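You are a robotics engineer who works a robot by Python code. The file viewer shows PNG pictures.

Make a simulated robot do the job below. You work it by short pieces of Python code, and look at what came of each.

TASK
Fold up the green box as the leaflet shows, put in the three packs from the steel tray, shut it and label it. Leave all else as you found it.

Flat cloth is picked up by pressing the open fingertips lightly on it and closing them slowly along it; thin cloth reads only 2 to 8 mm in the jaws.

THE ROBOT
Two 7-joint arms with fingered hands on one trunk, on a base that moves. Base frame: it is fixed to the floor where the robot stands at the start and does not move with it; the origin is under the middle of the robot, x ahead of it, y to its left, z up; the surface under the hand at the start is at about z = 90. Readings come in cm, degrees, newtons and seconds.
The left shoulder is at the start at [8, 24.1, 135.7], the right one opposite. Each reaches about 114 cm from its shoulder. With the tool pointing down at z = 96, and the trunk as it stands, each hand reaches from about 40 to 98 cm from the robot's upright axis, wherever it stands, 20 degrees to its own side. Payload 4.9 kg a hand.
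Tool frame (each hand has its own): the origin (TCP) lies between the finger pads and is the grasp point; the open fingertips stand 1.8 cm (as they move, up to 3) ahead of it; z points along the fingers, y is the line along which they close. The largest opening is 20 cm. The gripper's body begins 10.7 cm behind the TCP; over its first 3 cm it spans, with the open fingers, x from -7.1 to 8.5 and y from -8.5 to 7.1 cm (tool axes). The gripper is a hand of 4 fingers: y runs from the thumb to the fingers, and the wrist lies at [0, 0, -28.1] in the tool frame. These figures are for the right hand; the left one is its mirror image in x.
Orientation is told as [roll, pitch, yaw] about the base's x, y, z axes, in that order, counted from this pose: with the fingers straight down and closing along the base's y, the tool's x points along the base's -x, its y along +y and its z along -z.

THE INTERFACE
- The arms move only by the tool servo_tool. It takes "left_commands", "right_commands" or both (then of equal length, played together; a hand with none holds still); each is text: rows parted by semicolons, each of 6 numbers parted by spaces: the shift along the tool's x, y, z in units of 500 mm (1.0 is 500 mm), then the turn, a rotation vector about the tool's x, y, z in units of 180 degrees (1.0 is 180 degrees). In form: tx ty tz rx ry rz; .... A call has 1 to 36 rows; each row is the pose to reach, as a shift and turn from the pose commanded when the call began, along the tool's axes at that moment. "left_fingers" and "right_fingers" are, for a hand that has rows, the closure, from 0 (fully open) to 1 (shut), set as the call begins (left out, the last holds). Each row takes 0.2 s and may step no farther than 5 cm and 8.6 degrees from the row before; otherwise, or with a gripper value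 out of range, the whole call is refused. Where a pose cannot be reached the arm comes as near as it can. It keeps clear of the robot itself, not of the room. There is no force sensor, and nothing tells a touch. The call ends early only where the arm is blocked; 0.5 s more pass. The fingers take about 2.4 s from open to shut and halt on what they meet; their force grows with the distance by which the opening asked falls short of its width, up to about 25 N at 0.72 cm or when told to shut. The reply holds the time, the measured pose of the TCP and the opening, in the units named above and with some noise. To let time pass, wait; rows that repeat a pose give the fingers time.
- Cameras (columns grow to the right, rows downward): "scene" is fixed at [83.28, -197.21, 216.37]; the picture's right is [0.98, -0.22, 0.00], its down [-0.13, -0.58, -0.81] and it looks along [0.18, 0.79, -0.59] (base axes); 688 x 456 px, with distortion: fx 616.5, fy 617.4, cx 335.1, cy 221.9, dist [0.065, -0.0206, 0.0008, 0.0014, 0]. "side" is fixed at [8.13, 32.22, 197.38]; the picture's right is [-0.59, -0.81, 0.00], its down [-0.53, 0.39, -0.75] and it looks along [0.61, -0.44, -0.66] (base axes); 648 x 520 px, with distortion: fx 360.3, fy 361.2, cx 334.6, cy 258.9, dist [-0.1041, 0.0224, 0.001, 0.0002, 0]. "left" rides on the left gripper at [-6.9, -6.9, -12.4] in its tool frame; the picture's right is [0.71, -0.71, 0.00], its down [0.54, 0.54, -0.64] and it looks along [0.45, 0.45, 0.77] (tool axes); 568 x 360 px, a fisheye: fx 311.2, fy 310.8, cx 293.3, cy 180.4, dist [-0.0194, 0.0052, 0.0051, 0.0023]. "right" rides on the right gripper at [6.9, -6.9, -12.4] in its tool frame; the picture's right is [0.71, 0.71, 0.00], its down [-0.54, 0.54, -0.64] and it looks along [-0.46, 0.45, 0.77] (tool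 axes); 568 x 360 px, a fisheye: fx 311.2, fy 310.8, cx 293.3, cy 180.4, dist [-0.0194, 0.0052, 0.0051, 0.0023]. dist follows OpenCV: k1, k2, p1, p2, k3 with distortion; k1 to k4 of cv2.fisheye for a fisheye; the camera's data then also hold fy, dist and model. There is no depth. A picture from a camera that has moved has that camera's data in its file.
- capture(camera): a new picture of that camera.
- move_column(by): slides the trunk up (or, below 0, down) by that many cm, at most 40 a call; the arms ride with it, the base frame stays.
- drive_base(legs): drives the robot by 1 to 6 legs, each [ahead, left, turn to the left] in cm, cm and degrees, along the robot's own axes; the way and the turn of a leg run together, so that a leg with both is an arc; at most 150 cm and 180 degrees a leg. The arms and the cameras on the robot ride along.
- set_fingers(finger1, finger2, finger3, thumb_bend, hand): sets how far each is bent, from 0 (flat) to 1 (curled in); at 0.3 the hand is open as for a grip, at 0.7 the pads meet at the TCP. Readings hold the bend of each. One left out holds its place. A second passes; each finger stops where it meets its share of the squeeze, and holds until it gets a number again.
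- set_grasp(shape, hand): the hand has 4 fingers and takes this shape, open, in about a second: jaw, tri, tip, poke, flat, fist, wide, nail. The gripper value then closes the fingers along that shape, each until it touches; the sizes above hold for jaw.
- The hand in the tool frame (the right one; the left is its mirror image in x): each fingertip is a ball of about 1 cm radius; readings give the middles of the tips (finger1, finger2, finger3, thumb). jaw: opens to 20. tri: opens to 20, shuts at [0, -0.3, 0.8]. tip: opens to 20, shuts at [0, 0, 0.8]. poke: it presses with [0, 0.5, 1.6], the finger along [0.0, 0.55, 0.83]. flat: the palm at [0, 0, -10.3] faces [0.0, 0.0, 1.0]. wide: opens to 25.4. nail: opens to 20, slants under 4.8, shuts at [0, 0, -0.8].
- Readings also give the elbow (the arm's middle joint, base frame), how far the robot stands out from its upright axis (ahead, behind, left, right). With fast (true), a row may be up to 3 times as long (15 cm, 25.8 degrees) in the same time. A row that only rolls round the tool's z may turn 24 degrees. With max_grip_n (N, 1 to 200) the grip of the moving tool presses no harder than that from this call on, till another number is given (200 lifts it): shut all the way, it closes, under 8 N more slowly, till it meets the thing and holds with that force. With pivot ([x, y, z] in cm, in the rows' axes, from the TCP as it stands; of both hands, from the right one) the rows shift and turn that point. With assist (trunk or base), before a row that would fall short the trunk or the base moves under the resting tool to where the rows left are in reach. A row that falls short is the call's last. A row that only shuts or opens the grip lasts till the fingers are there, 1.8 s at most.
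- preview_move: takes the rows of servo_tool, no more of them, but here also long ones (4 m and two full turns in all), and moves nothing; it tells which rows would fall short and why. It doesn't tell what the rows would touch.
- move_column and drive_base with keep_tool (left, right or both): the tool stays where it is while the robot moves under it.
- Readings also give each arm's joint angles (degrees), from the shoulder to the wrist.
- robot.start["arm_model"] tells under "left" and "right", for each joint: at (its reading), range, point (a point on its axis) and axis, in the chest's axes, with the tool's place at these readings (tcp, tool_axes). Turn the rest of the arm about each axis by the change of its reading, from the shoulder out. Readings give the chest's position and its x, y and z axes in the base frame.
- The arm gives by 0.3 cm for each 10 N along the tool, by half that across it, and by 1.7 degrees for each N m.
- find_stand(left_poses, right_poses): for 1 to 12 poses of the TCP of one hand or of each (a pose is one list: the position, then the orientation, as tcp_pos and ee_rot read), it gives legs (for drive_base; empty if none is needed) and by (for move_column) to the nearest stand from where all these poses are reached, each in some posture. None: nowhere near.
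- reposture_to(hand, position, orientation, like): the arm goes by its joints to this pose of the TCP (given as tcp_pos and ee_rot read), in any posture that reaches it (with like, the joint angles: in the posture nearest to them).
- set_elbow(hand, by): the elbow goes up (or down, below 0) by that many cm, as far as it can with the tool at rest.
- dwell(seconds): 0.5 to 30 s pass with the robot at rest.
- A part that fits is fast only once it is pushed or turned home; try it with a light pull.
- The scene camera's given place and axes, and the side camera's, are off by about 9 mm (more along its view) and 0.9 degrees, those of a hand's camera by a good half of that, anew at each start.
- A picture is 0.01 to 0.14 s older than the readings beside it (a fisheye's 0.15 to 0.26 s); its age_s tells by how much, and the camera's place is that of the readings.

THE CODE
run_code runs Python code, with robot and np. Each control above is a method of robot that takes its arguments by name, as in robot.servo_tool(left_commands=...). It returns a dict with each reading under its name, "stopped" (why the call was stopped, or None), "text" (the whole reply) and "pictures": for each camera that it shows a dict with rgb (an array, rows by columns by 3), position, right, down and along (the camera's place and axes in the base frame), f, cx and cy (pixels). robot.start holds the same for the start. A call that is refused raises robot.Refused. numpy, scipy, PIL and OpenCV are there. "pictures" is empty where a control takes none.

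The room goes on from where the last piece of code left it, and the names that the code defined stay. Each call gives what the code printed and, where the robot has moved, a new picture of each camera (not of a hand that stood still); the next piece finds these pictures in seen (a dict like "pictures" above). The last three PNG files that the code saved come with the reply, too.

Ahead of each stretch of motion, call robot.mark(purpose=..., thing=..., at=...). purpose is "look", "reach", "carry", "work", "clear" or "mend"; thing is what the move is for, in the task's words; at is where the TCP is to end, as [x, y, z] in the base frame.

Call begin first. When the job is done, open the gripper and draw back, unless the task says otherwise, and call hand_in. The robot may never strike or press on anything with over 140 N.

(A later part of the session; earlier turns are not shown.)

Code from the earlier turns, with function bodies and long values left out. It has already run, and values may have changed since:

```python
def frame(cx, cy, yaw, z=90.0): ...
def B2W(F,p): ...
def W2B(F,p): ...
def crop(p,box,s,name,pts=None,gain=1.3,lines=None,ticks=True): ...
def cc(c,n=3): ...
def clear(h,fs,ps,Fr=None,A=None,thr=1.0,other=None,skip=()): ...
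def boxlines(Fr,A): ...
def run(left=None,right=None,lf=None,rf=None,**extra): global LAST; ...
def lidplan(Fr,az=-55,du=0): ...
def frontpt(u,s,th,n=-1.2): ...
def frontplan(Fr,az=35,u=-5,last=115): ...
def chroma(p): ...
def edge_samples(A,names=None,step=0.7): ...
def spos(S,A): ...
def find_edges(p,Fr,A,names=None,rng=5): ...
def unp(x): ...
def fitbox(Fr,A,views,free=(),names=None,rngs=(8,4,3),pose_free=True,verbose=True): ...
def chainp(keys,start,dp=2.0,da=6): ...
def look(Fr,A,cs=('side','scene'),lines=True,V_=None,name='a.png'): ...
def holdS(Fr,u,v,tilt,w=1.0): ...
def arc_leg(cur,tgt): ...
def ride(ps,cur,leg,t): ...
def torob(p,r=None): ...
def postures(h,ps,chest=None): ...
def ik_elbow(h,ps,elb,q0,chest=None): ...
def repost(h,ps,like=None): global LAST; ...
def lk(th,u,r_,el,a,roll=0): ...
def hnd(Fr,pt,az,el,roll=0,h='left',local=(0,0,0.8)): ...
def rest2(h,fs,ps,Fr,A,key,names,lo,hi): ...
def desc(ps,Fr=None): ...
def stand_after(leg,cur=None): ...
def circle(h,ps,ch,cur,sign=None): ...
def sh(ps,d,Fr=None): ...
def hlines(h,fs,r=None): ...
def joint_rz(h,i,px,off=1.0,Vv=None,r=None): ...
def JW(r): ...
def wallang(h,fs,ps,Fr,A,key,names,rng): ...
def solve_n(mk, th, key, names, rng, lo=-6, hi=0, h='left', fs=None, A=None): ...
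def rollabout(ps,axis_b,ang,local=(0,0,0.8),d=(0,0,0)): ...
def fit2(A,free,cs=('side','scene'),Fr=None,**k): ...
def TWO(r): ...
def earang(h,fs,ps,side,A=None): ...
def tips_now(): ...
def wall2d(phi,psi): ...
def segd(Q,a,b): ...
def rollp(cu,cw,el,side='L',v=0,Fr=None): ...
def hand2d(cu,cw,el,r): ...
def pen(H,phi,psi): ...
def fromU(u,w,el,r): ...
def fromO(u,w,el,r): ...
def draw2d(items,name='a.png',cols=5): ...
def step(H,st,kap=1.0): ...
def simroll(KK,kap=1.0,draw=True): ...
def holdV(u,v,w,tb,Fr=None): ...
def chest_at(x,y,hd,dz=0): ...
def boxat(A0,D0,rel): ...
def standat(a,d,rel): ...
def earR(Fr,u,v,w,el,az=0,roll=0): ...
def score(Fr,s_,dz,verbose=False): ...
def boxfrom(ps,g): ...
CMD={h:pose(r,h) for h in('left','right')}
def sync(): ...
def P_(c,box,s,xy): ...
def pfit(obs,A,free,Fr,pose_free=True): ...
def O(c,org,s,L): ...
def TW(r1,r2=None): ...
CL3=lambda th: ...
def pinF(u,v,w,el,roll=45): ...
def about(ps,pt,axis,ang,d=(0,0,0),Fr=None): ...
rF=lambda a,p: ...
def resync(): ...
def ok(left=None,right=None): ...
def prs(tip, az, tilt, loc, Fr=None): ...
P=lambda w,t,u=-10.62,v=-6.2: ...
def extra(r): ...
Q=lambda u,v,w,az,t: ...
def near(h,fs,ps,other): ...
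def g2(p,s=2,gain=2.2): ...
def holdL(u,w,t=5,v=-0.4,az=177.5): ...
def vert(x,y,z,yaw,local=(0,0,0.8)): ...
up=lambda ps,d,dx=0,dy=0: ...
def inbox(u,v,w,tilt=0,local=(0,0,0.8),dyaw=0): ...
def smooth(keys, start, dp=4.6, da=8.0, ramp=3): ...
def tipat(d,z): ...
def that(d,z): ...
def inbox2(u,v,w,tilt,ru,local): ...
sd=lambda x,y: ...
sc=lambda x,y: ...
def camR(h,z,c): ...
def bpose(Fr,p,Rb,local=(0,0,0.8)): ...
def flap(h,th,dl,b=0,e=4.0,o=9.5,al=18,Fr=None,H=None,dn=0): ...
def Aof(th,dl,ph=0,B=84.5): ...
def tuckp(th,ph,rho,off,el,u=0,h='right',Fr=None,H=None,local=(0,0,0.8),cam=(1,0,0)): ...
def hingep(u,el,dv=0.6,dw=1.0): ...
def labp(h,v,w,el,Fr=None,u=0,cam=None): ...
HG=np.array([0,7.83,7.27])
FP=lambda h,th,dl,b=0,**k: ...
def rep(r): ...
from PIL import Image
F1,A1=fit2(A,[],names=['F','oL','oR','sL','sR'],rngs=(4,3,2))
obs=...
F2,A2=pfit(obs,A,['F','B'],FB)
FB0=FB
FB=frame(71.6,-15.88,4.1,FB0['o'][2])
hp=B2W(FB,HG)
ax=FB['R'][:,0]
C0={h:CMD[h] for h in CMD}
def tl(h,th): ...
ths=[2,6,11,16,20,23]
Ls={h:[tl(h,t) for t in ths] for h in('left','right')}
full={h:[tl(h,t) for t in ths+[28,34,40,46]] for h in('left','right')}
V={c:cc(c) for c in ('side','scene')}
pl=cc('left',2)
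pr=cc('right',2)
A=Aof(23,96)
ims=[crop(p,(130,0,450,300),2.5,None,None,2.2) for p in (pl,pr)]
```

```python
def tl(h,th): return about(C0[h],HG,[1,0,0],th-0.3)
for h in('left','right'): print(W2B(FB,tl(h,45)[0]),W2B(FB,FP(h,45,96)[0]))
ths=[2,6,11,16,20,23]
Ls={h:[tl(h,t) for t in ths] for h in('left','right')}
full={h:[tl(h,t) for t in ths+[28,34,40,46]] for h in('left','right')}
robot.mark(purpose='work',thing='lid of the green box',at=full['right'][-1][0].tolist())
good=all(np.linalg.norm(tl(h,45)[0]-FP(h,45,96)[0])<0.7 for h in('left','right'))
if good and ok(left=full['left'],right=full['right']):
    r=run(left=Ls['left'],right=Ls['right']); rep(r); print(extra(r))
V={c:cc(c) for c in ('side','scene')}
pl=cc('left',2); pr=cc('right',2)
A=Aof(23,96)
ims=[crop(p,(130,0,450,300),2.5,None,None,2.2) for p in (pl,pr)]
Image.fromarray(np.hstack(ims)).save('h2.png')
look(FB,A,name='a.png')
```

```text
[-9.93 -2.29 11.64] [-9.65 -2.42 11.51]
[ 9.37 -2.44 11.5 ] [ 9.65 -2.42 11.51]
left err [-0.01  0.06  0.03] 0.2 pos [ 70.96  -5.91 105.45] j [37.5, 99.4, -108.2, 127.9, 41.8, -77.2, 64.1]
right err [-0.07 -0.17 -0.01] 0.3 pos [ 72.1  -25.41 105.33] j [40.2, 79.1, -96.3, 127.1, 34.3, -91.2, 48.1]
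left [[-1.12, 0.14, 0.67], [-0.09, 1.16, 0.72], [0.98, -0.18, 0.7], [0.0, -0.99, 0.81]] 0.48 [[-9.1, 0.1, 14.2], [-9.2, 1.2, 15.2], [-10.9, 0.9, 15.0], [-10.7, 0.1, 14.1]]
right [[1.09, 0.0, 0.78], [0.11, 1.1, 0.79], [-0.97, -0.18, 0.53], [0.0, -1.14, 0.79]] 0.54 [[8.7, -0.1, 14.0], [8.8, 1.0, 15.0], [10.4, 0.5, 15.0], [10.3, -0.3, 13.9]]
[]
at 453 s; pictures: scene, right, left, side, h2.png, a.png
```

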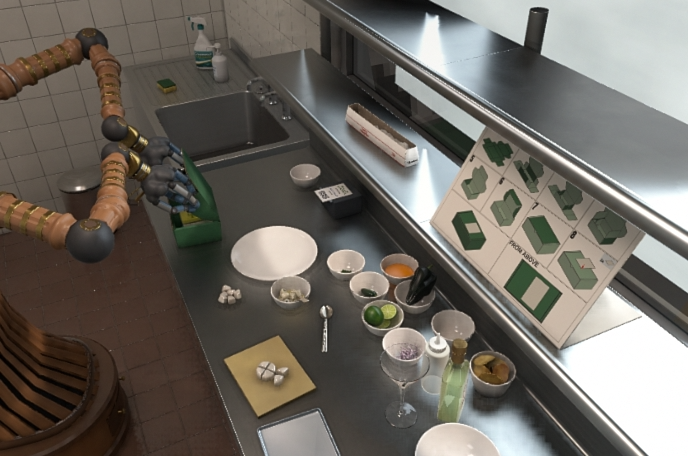

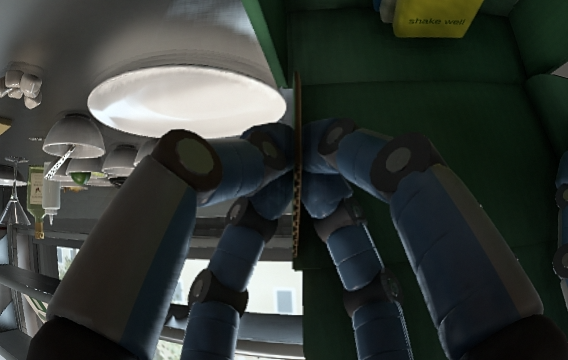

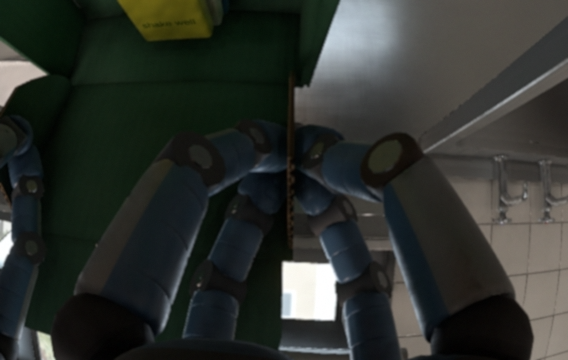

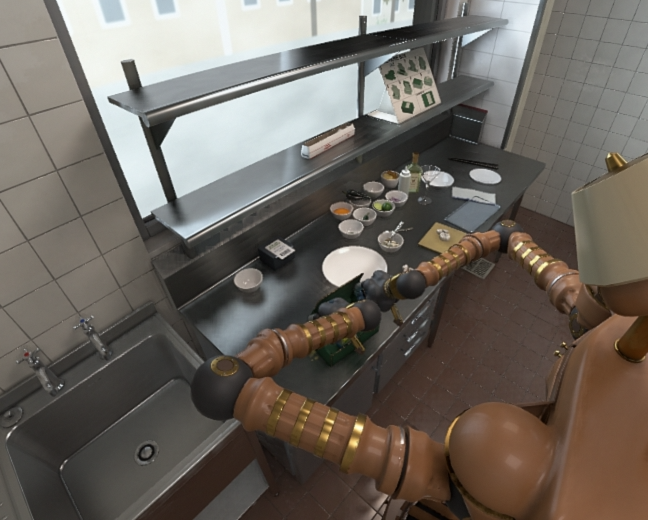

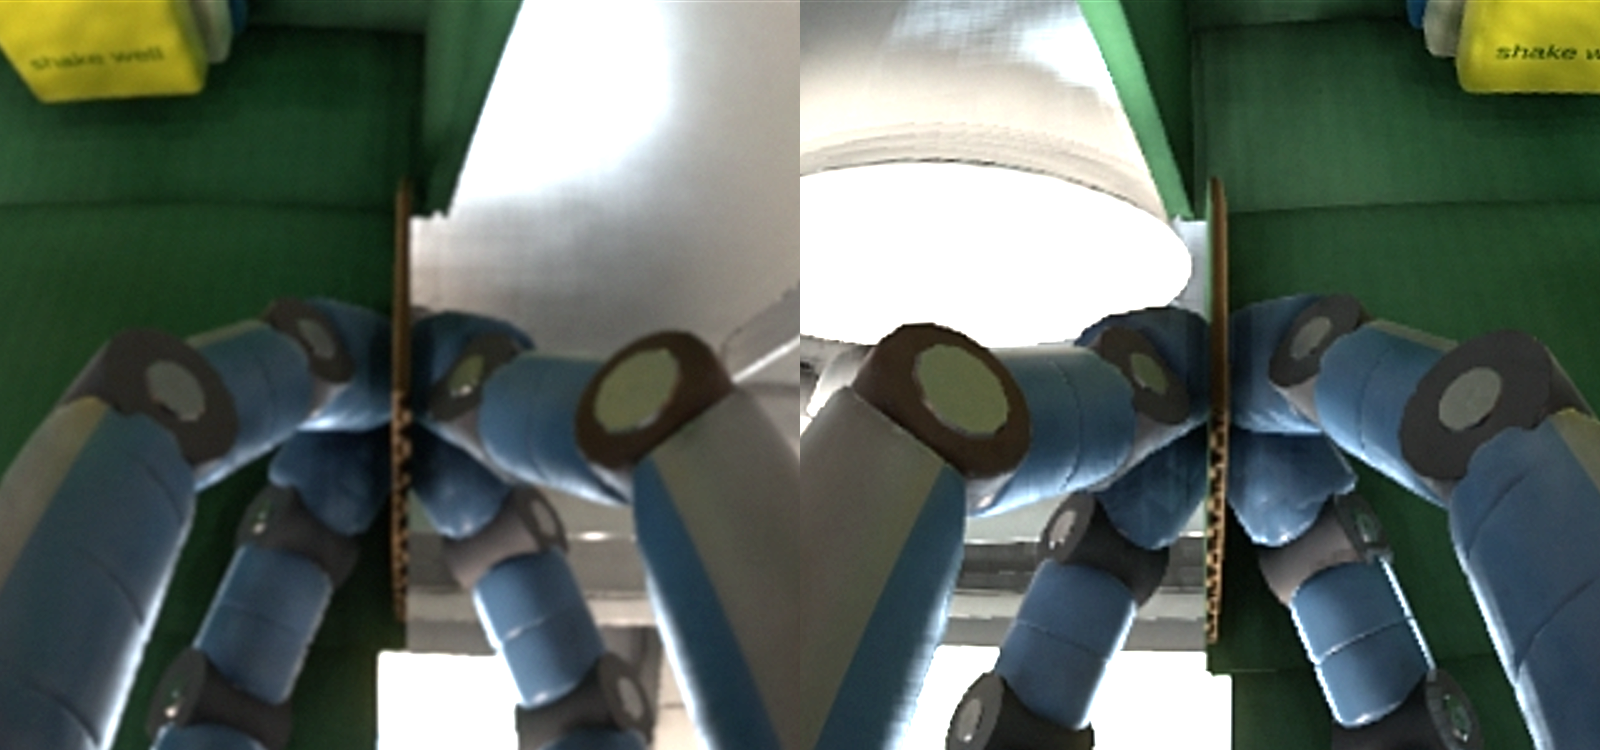

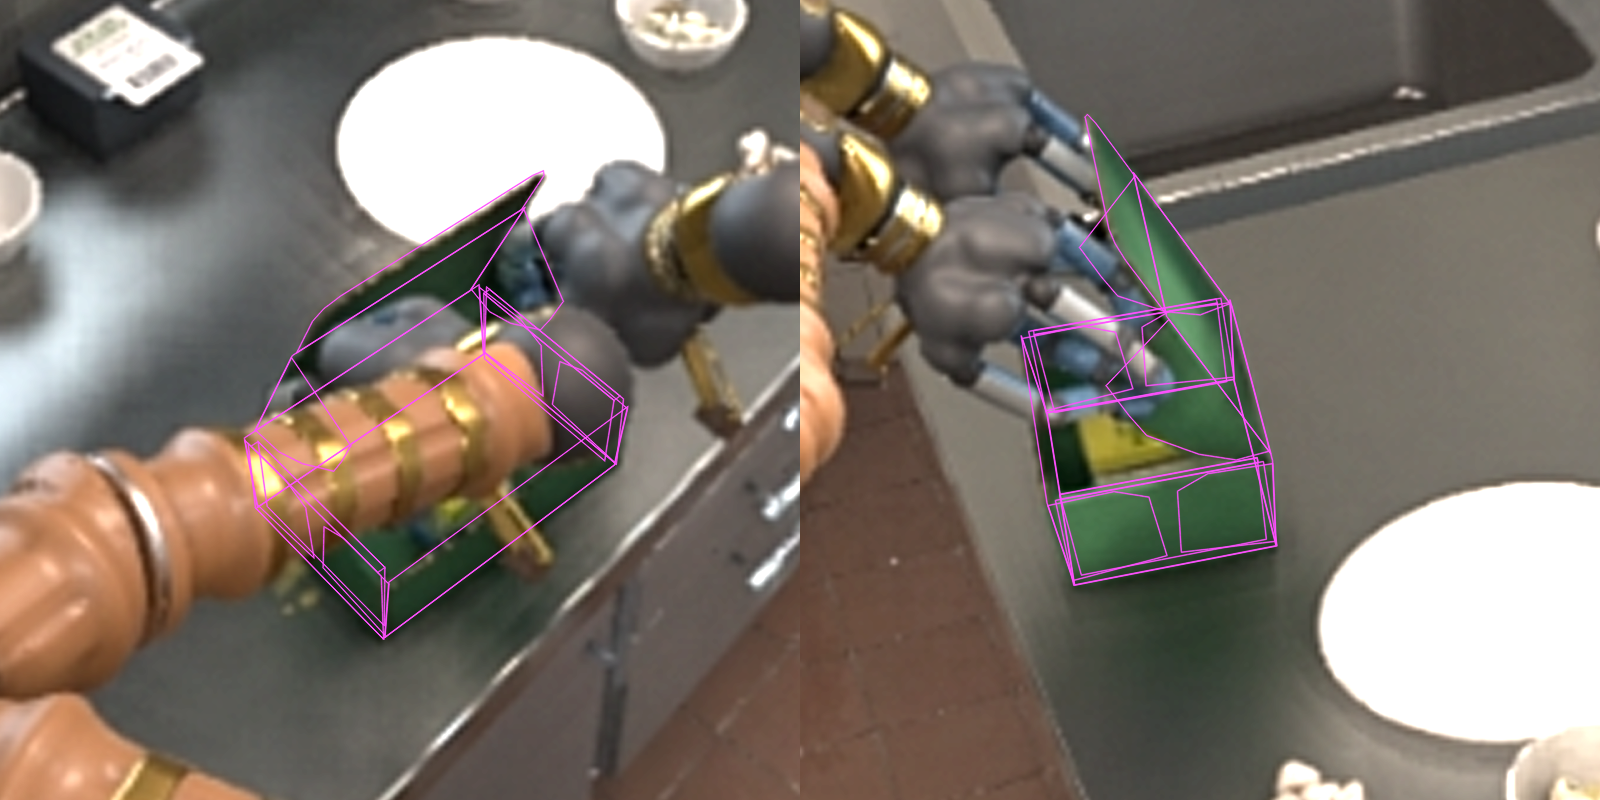

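```python
def back(ps,b): return (ps[0]-b*ps[1][:,2],ps[1])
for th in(42,44,46,48):
    for rr in(1.1,2.4):
        for b in(0,2,4,7):
            if rr==1.1 and b: continue
            print(th,rr,b,[clear(h,[JW(rr)]*4,back(tl(h,th),b),FB,Aof(th,96),thr=1.0,skip=('dL','dR')) for h in('left','right')])
```

```text
42 1.1 0 [{'tk': (0.85, 'f1p')}, {'tk': (0.99, 'f1p')}]
42 2.4 0 [{'lid': (0.22, 'f1m'), 'tk': (-0.18, 'f1p')}, {'lid': (0.35, 'f1m'), 'tk': (-0.06, 'f1p')}]
42 2.4 2 [{'tk': (0.5, 'f1p')}, {'tk': (0.62, 'f1p')}]
42 2.4 4 [{}, {}]
42 2.4 7 [{}, {}]
44 1.1 0 [{'tk': (0.85, 'f1p')}, {'tk': (0.99, 'f1p')}]
44 2.4 0 [{'lid': (0.22, 'f1m'), 'tk': (-0.18, 'f1p')}, {'lid': (0.35, 'f1m'), 'tk': (-0.06, 'f1p')}]
44 2.4 2 [{'tk': (0.51, 'f1p')}, {'tk': (0.62, 'f1p')}]
44 2.4 4 [{}, {}]
44 2.4 7 [{}, {}]
46 1.1 0 [{'tk': (0.85, 'f1p')}, {'tk': (0.99, 'f1p')}]
46 2.4 0 [{'lid': (0.22, 'f1m'), 'tk': (-0.18, 'f1p'), 'oL': (0.95, 'f3d'), 'sL': (0.95, 'f3d')}, {'eFR': (0.96, 'f3d'), 'lid': (0.36, 'f1m'), 'tk': (-0.06, 'f1p'), 'oR': (0.6, 'f3m'), 'sR': (0.6, 'f3m'), 'iR': (0.79, 'f3d')}]
46 2.4 2 [{'tk': (0.51, 'f1p')}, {'tk': (0.62, 'f1p')}]
46 2.4 4 [{}, {}]
46 2.4 7 [{}, {}]
48 1.1 0 [{'tk': (0.85, 'f1p'), 'oL': (0.94, 'f3m'), 'sL': (0.94, 'f3m')}, {'eFR': (0.99, 'f3m'), 'tk': (0.99, 'f1p'), 'oR': (0.65, 'f3m'), 'sR': (0.65, 'f3m'), 'iR': (0.77, 'f3m')}]
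48 2.4 0 [{'F': (0.62, 'f0p'), 'eFL': (0.92, 'f3d'), 'lid': (0.22, 'f1m'), 'tk': (-0.17, 'f1p'), 'oL': (0.59, 'f3d'), 'sL': (0.59, 'f3d'), 'iL': (0.82, 'f3d')}, {'F': (0.57, 'f0p'), 'eFR': (0.56, 'f3d'), 'lid': (0.36, 'f1m'), 'tk': (-0.06, 'f1p'), 'oR': (0.2, 'f3m'), 'sR': (0.2, 'f3m'), 'iR': (0.42, 'f3d')}]
48 2.4 2 [{'tk': (0.51, 'f1p')}, {'tk': (0.62, 'f1p'), 'oR': (0.85, 'f3m'), 'sR': (0.86, 'f3m')}]
48 2.4 4 [{}, {}]
48 2.4 7 [{}, {}]
at 453 s; pictures: none, as the robot has not moved
```

```python
ths=[25,29,34,39,43,46,47]
Ls={h:[tl(h,t) for t in ths] for h in('left','right')}
if ok(left=Ls['left'],right=Ls['right']):
    r=run(left=Ls['left'],right=Ls['right']); rep(r); print(extra(r))
V={c:cc(c) for c in ('side','scene')}
pl=cc('left',2); pr=cc('right',2)
A=Aof(47,96)
ims=[crop(p,(130,0,450,300),2.5,None,None,2.2) for p in (pl,pr)]
Image.fromarray(np.hstack(ims)).save('h2.png')
look(FB,A,name='a.png')
```

```text
left err [-0.13  0.04  0.21] 0.3 pos [ 68.33  -6.11 101.8 ] j [32.7, 90.2, -125.7, 133.0, 2.8, -95.6, 80.0]
right err [ 0.05 -0.06  0.01] 0.3 pos [ 69.75 -25.48 101.45] j [40.8, 74.0, -116.9, 131.9, -6.1, -94.9, 61.3]
left [[-1.12, 0.14, 0.67], [-0.09, 1.16, 0.72], [0.98, 0.03, 0.72], [0.06, -0.96, 0.74]] 0.5 [[-9.1, -2.2, 10.7], [-9.2, -1.6, 12.0], [-10.7, -1.7, 11.8], [-10.7, -2.2, 10.6]]
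right [[1.09, 0.0, 0.78], [0.11, 1.08, 0.72], [-0.97, -0.18, 0.53], [0.0, -1.14, 0.79]] 0.47 [[8.6, -2.1, 10.2], [8.7, -1.5, 11.6], [10.3, -1.9, 11.4], [10.2, -2.2, 10.0]]
[]
at 455 s; pictures: scene, right, left, side, h2.png, a.png
```

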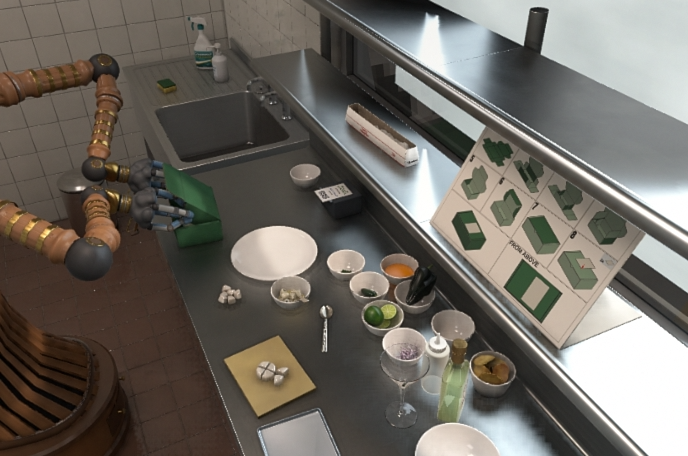

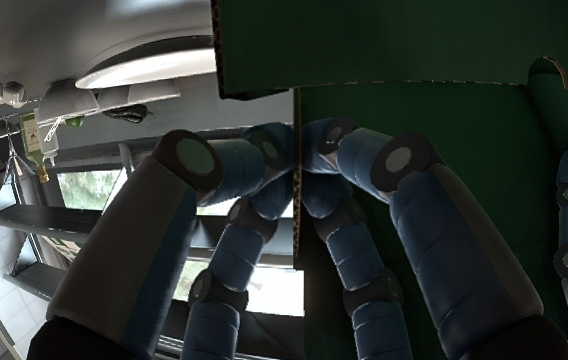

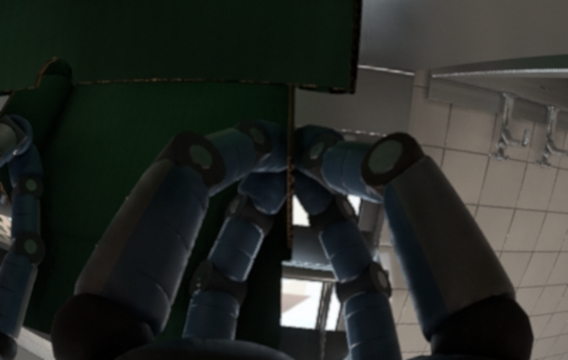

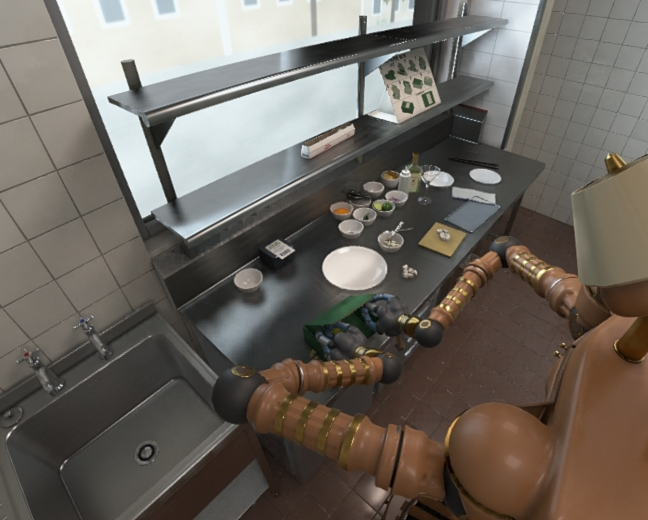

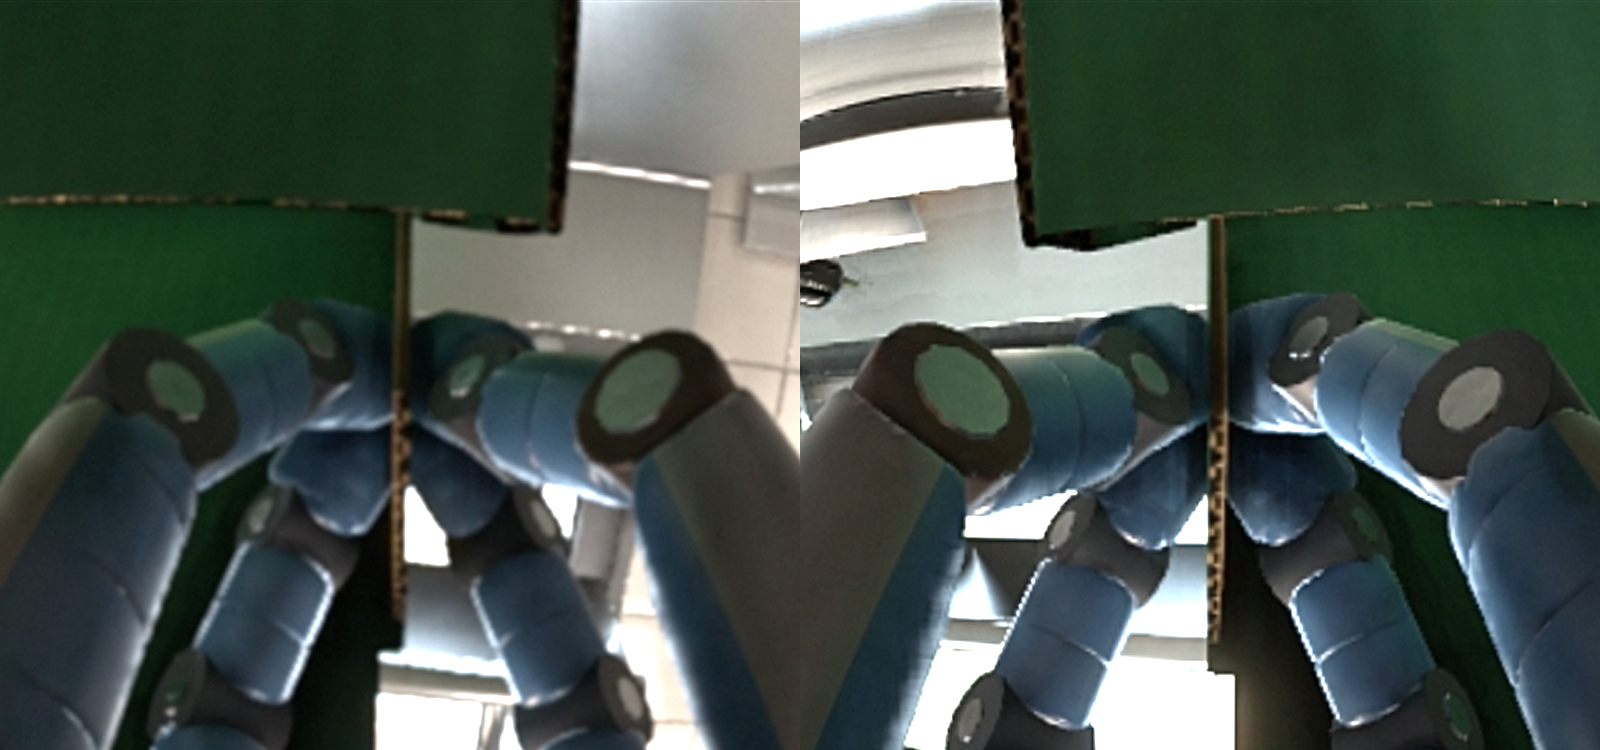

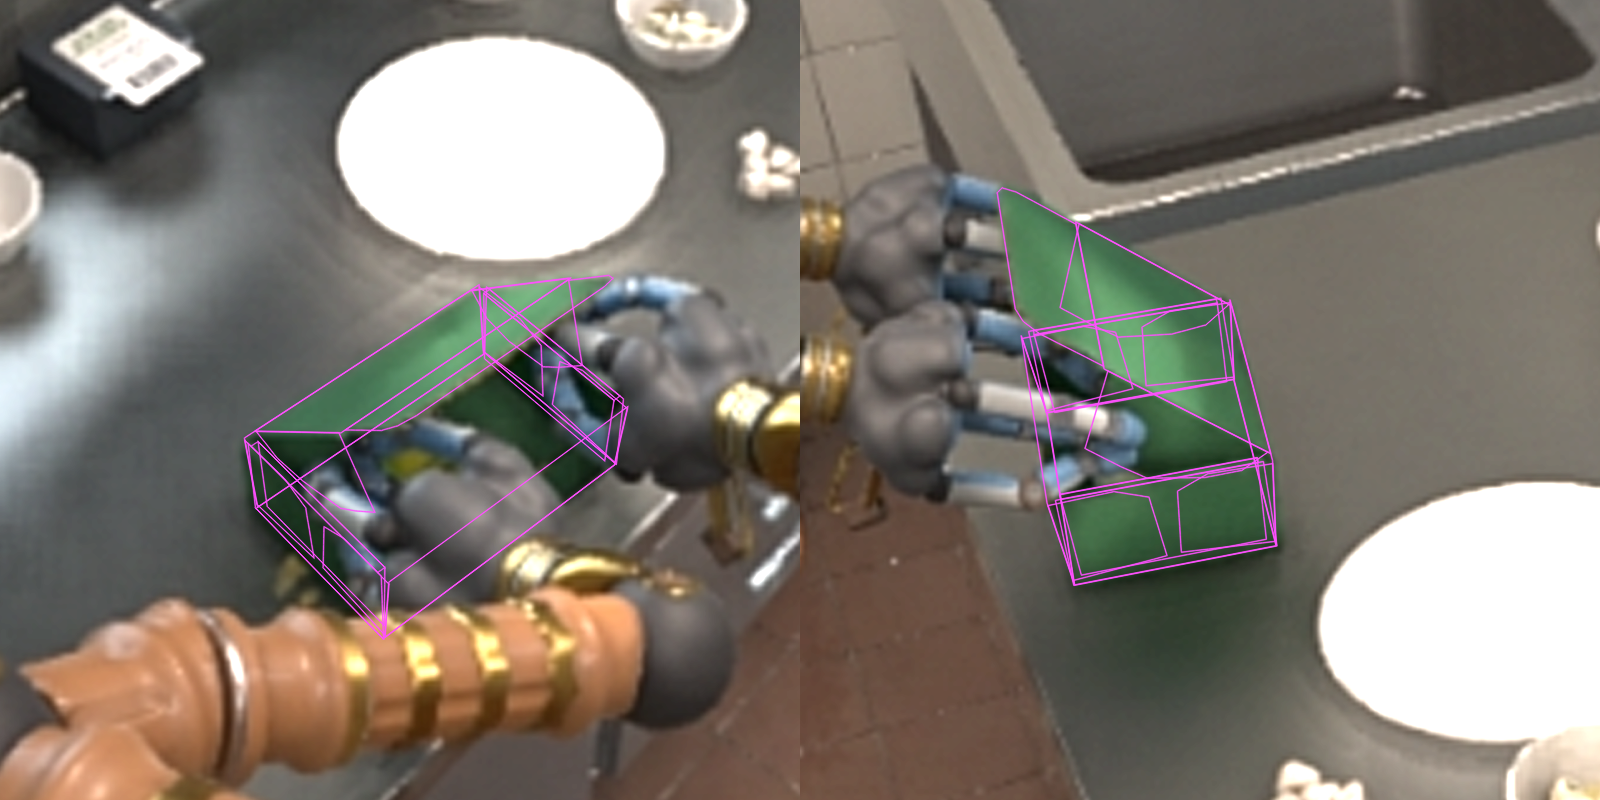

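```python
Ls={}
for h in('left','right'):
    P=CMD[h]; Ls[h]=[P,P,P]+[back(P,b) for b in(0.4,1.3,2.8,4.6,6.2,7.2,7.6)]
    print([clear(h,[JW(2.3)]*4,p,FB,Aof(47,90),thr=0.7,skip=('dL','dR')) for p in Ls[h][3:]])
if ok(left=Ls['left'],right=Ls['right']):
    robot.dwell(seconds=1.0)
    robot.mark(purpose='clear',thing='dust flaps of the green box lid',at=Ls['right'][-1][0].tolist())
    r=run(left=Ls['left'],right=Ls['right'],lf=0.87,rf=0.87); rep(r); print(extra(r))
V={c:cc(c) for c in ('side','scene')}
look(FB,Aof(47,88),name='a.png')
```

```text
[{'lid': (0.46, 'f1m'), 'tk': (0.02, 'f1p')}, {'tk': (0.33, 'f1p')}, {}, {}, {}, {}, {}]
[{'lid': (0.6, 'f1m'), 'tk': (0.14, 'f1p'), 'oR': (0.55, 'f3m'), 'sR': (0.55, 'f3m')}, {'tk': (0.45, 'f1p')}, {}, {}, {}, {}, {}]
left err [-0.03 -0.04  0.07] 0.3 pos [ 61.47  -6.93 104.63] j [31.5, 89.4, -125.3, 142.9, 2.8, -107.1, 80.3]
right err [-0.06 -0.07  0.1 ] 0.2 pos [ 62.65 -25.69 104.52] j [39.7, 73.2, -117.7, 141.9, -7.3, -106.2, 60.5]
left [[-2.32, 0.02, 0.82], [-0.03, 2.28, 0.8], [2.31, -0.01, 0.72], [-0.02, -2.34, 0.84]] 2.68 [[-7.9, -9.2, 12.6], [-8.2, -8.0, 15.6], [-11.5, -8.3, 15.4], [-11.2, -9.4, 12.4]]
right [[2.38, -0.03, 0.83], [-0.01, 2.28, 0.84], [-2.25, 0.03, 0.85], [0.0, -2.36, 0.77]] 2.68 [[7.3, -9.4, 12.5], [7.8, -8.1, 15.5], [10.9, -8.3, 15.2], [10.6, -9.7, 12.2]]
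[]
at 460 s; pictures: scene, right, left, side, a.png
```

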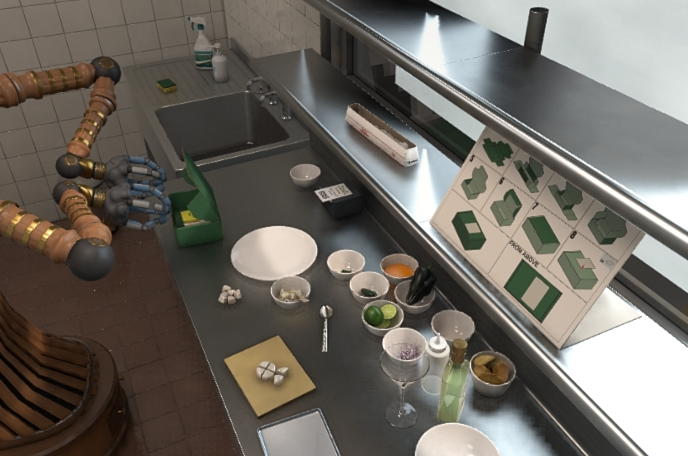

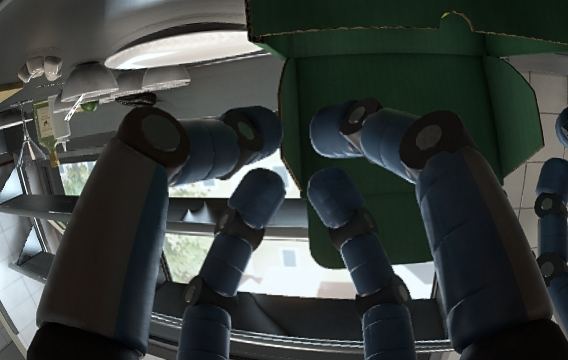

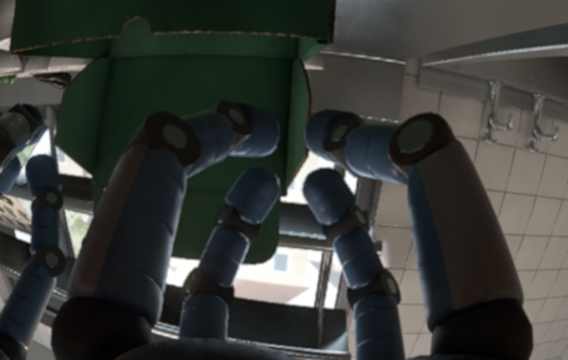

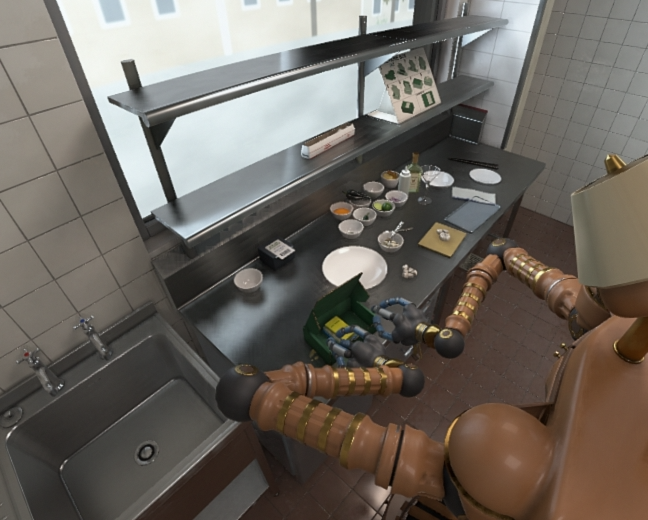

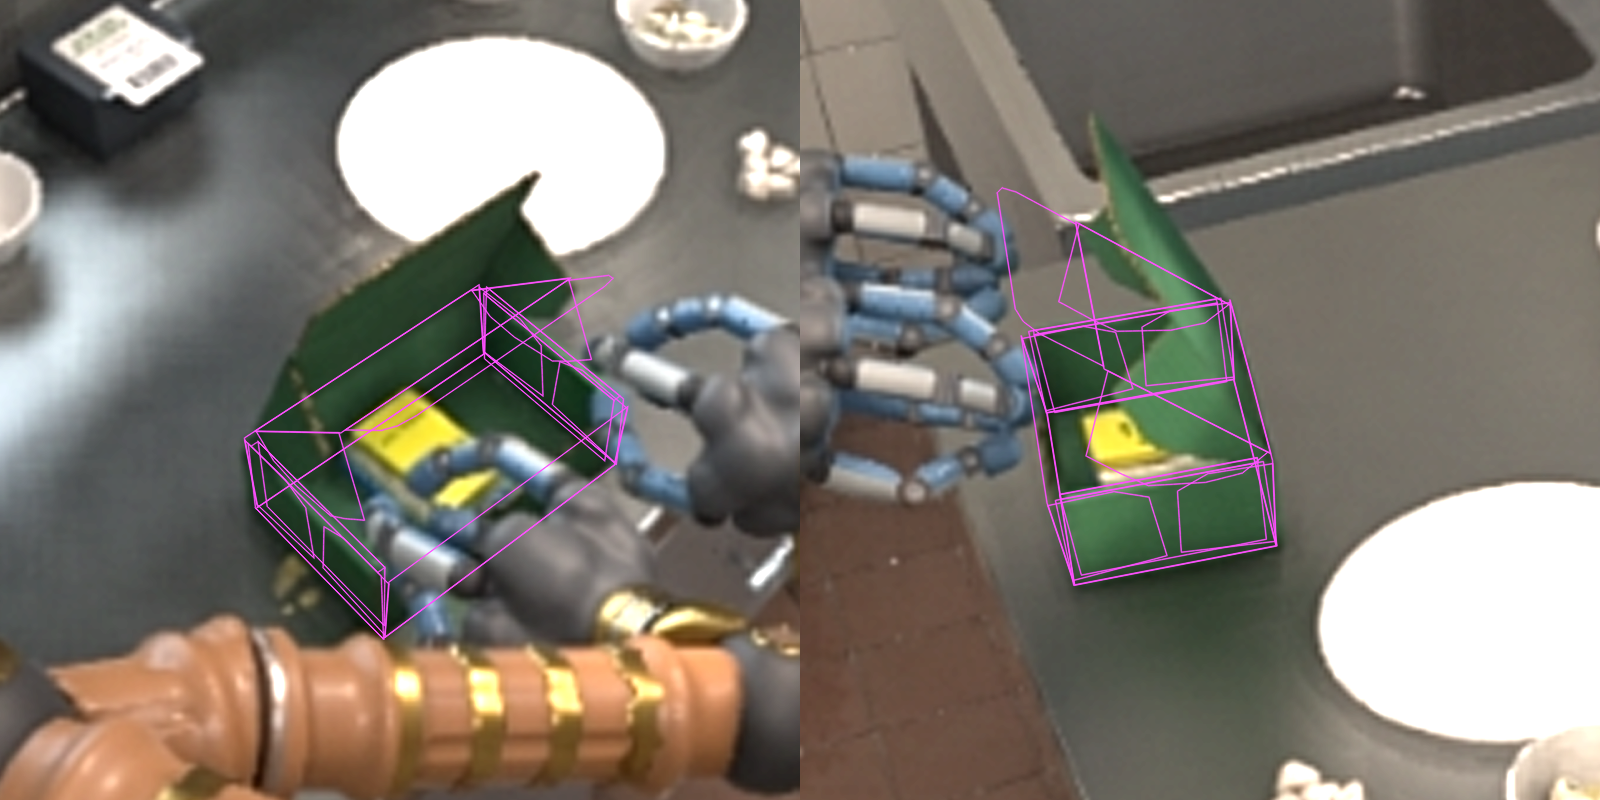

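```python
V.update({c:cc(c,3) for c in ('left','right')})
A=Aof(22,78)
F1,A1=fit2(A,['lid','dL','dR','tk'],cs=('side','scene'),rngs=(6,4,3,2))
print(W2B(FB,F1['o']))
look(F1,A1,name='a.png')
ims=[crop(V['left'],(0,0,400,300),2,None,None,2.6,boxlines(F1,A1)),crop(V['right'],(168,0,568,300),2,None,None,2.6,boxlines(F1,A1))]
ims2=[crop(V['left'],(0,0,400,300),2,None,None,2.6),crop(V['right'],(168,0,568,300),2,None,None,2.6)]
Image.fromarray(np.vstack([np.hstack(ims),np.hstack(ims2)])).save('h.png')
ims=[]
for c,box in (('side',(290,265,390,365)),('scene',(150,145,250,245))):
    ims.append(crop(V[c],box,8,None,None,2.2))
Image.fromarray(np.hstack(ims)).save('b.png')
```

```text
fit [239, 404] med 0.78 [ 71.62 -15.91   5.84] {'lid': np.float64(25.5), 'dL': np.float64(82.4), 'dR': np.float64(85.8), 'tk': np.float64(8.6)}
[0.04 0.02 0.  ]
at 460 s; pictures: a.png, h.png, b.png
```

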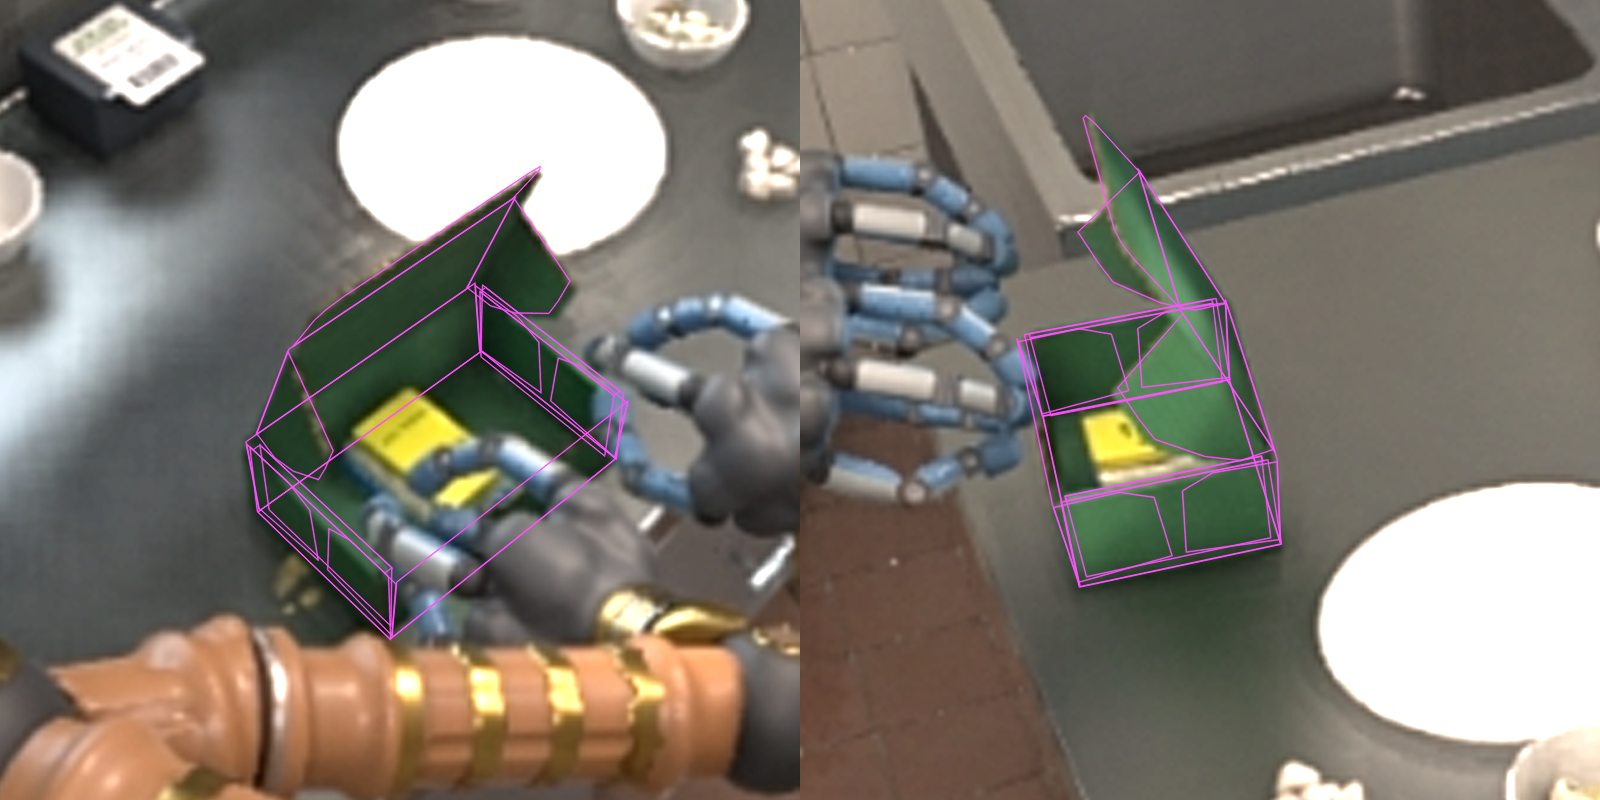

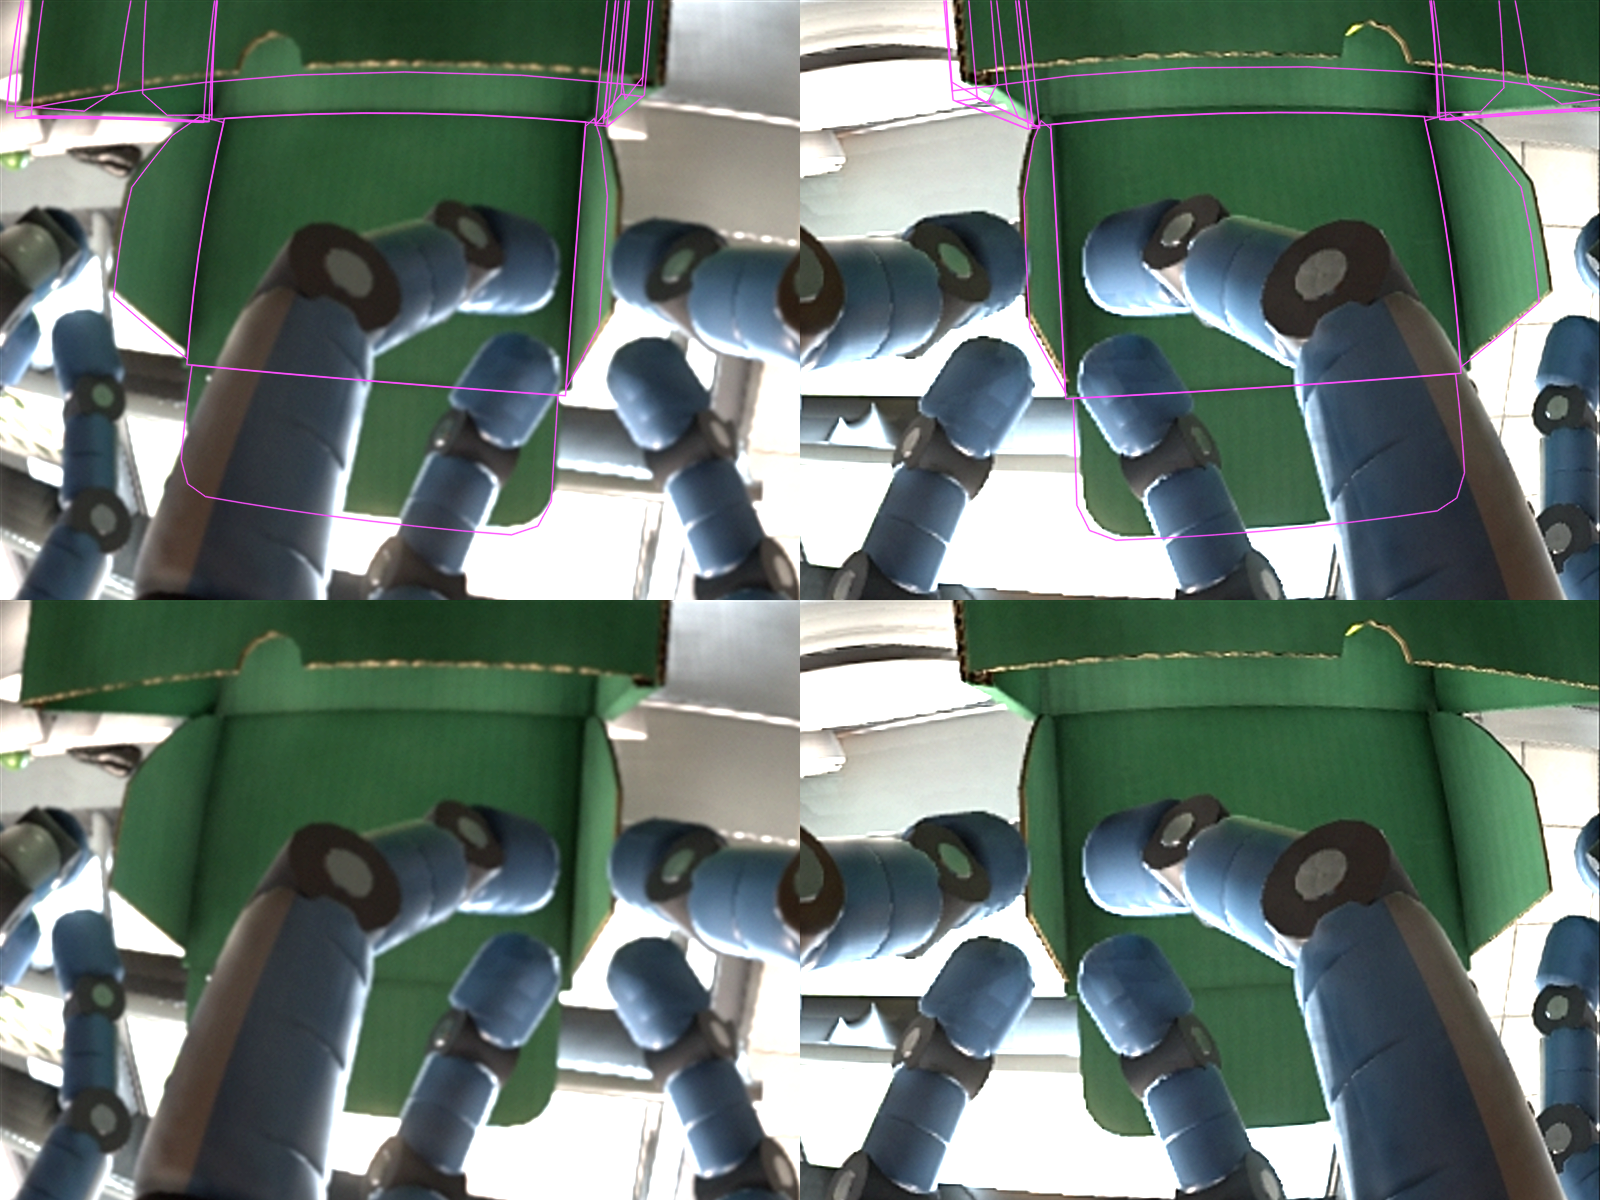

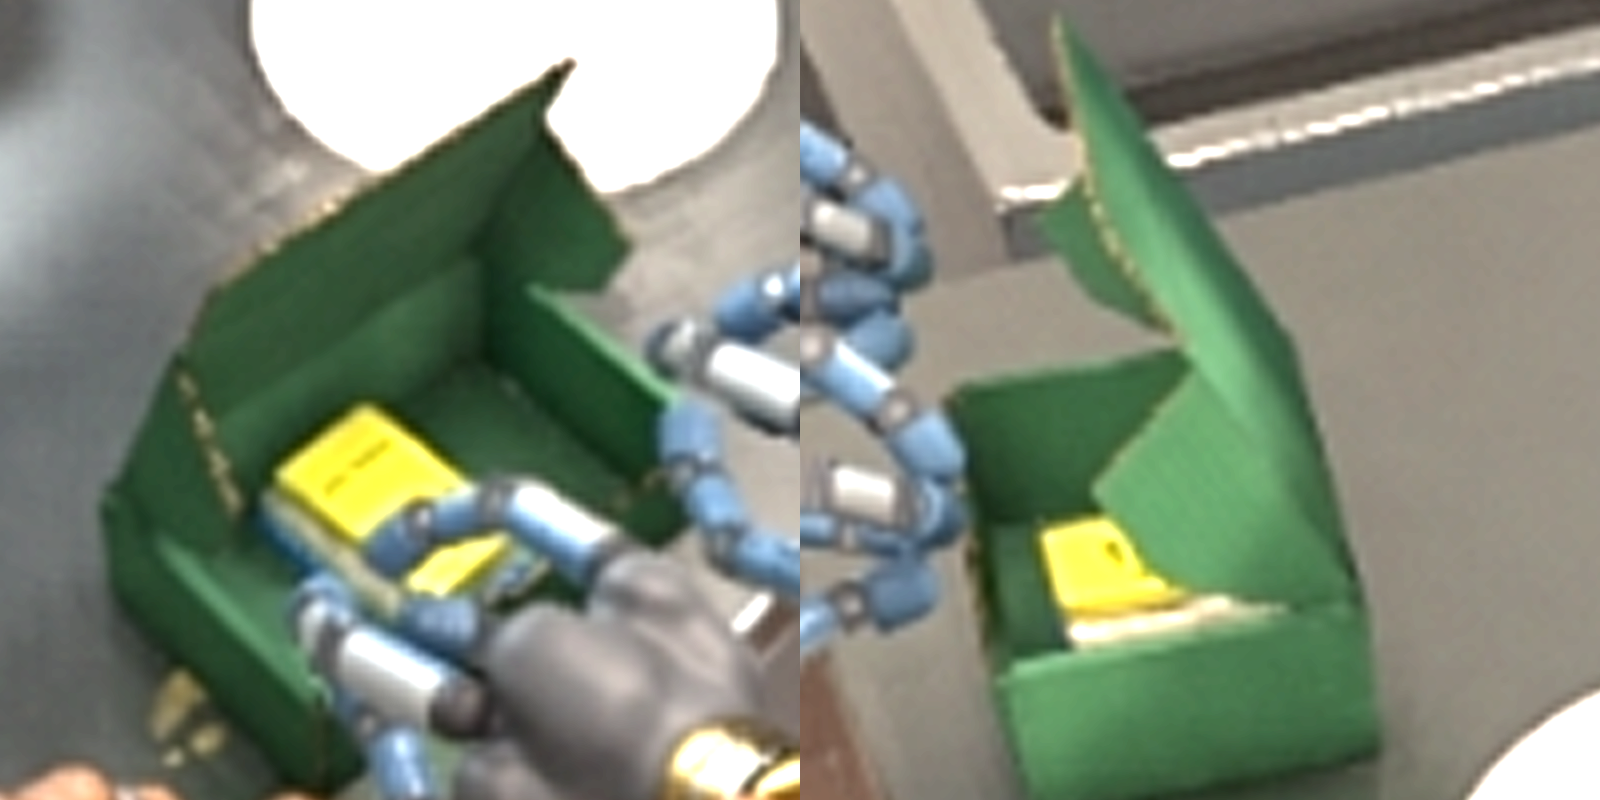

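```python
V.update({c:cc(c,8) for c in ('left','right')})
ims=[crop(V['left'],(275,35,335,85),13,None,None,3.0),crop(V['left'],(65,35,125,85),13,None,None,3.0)]
ims2=[crop(V['right'],(255,35,315,85),13,None,None,3.0),crop(V['right'],(470,35,530,85),13,None,None,3.0)]
Image.fromarray(np.vstack([np.hstack(ims),np.hstack(ims2)])).save('h.png')
ims=[crop(V['left'],(260,20,360,280),5,None,None,2.6),crop(V['left'],(40,20,140,280),5,None,None,2.6),crop(V['right'],(240,20,340,280),5,None,None,2.6),crop(V['right'],(460,20,560,280),5,None,None,2.6)]
Image.fromarray(np.hstack(ims)).save('b.png')
```

```text
at 460 s; pictures: h.png, b.png
```

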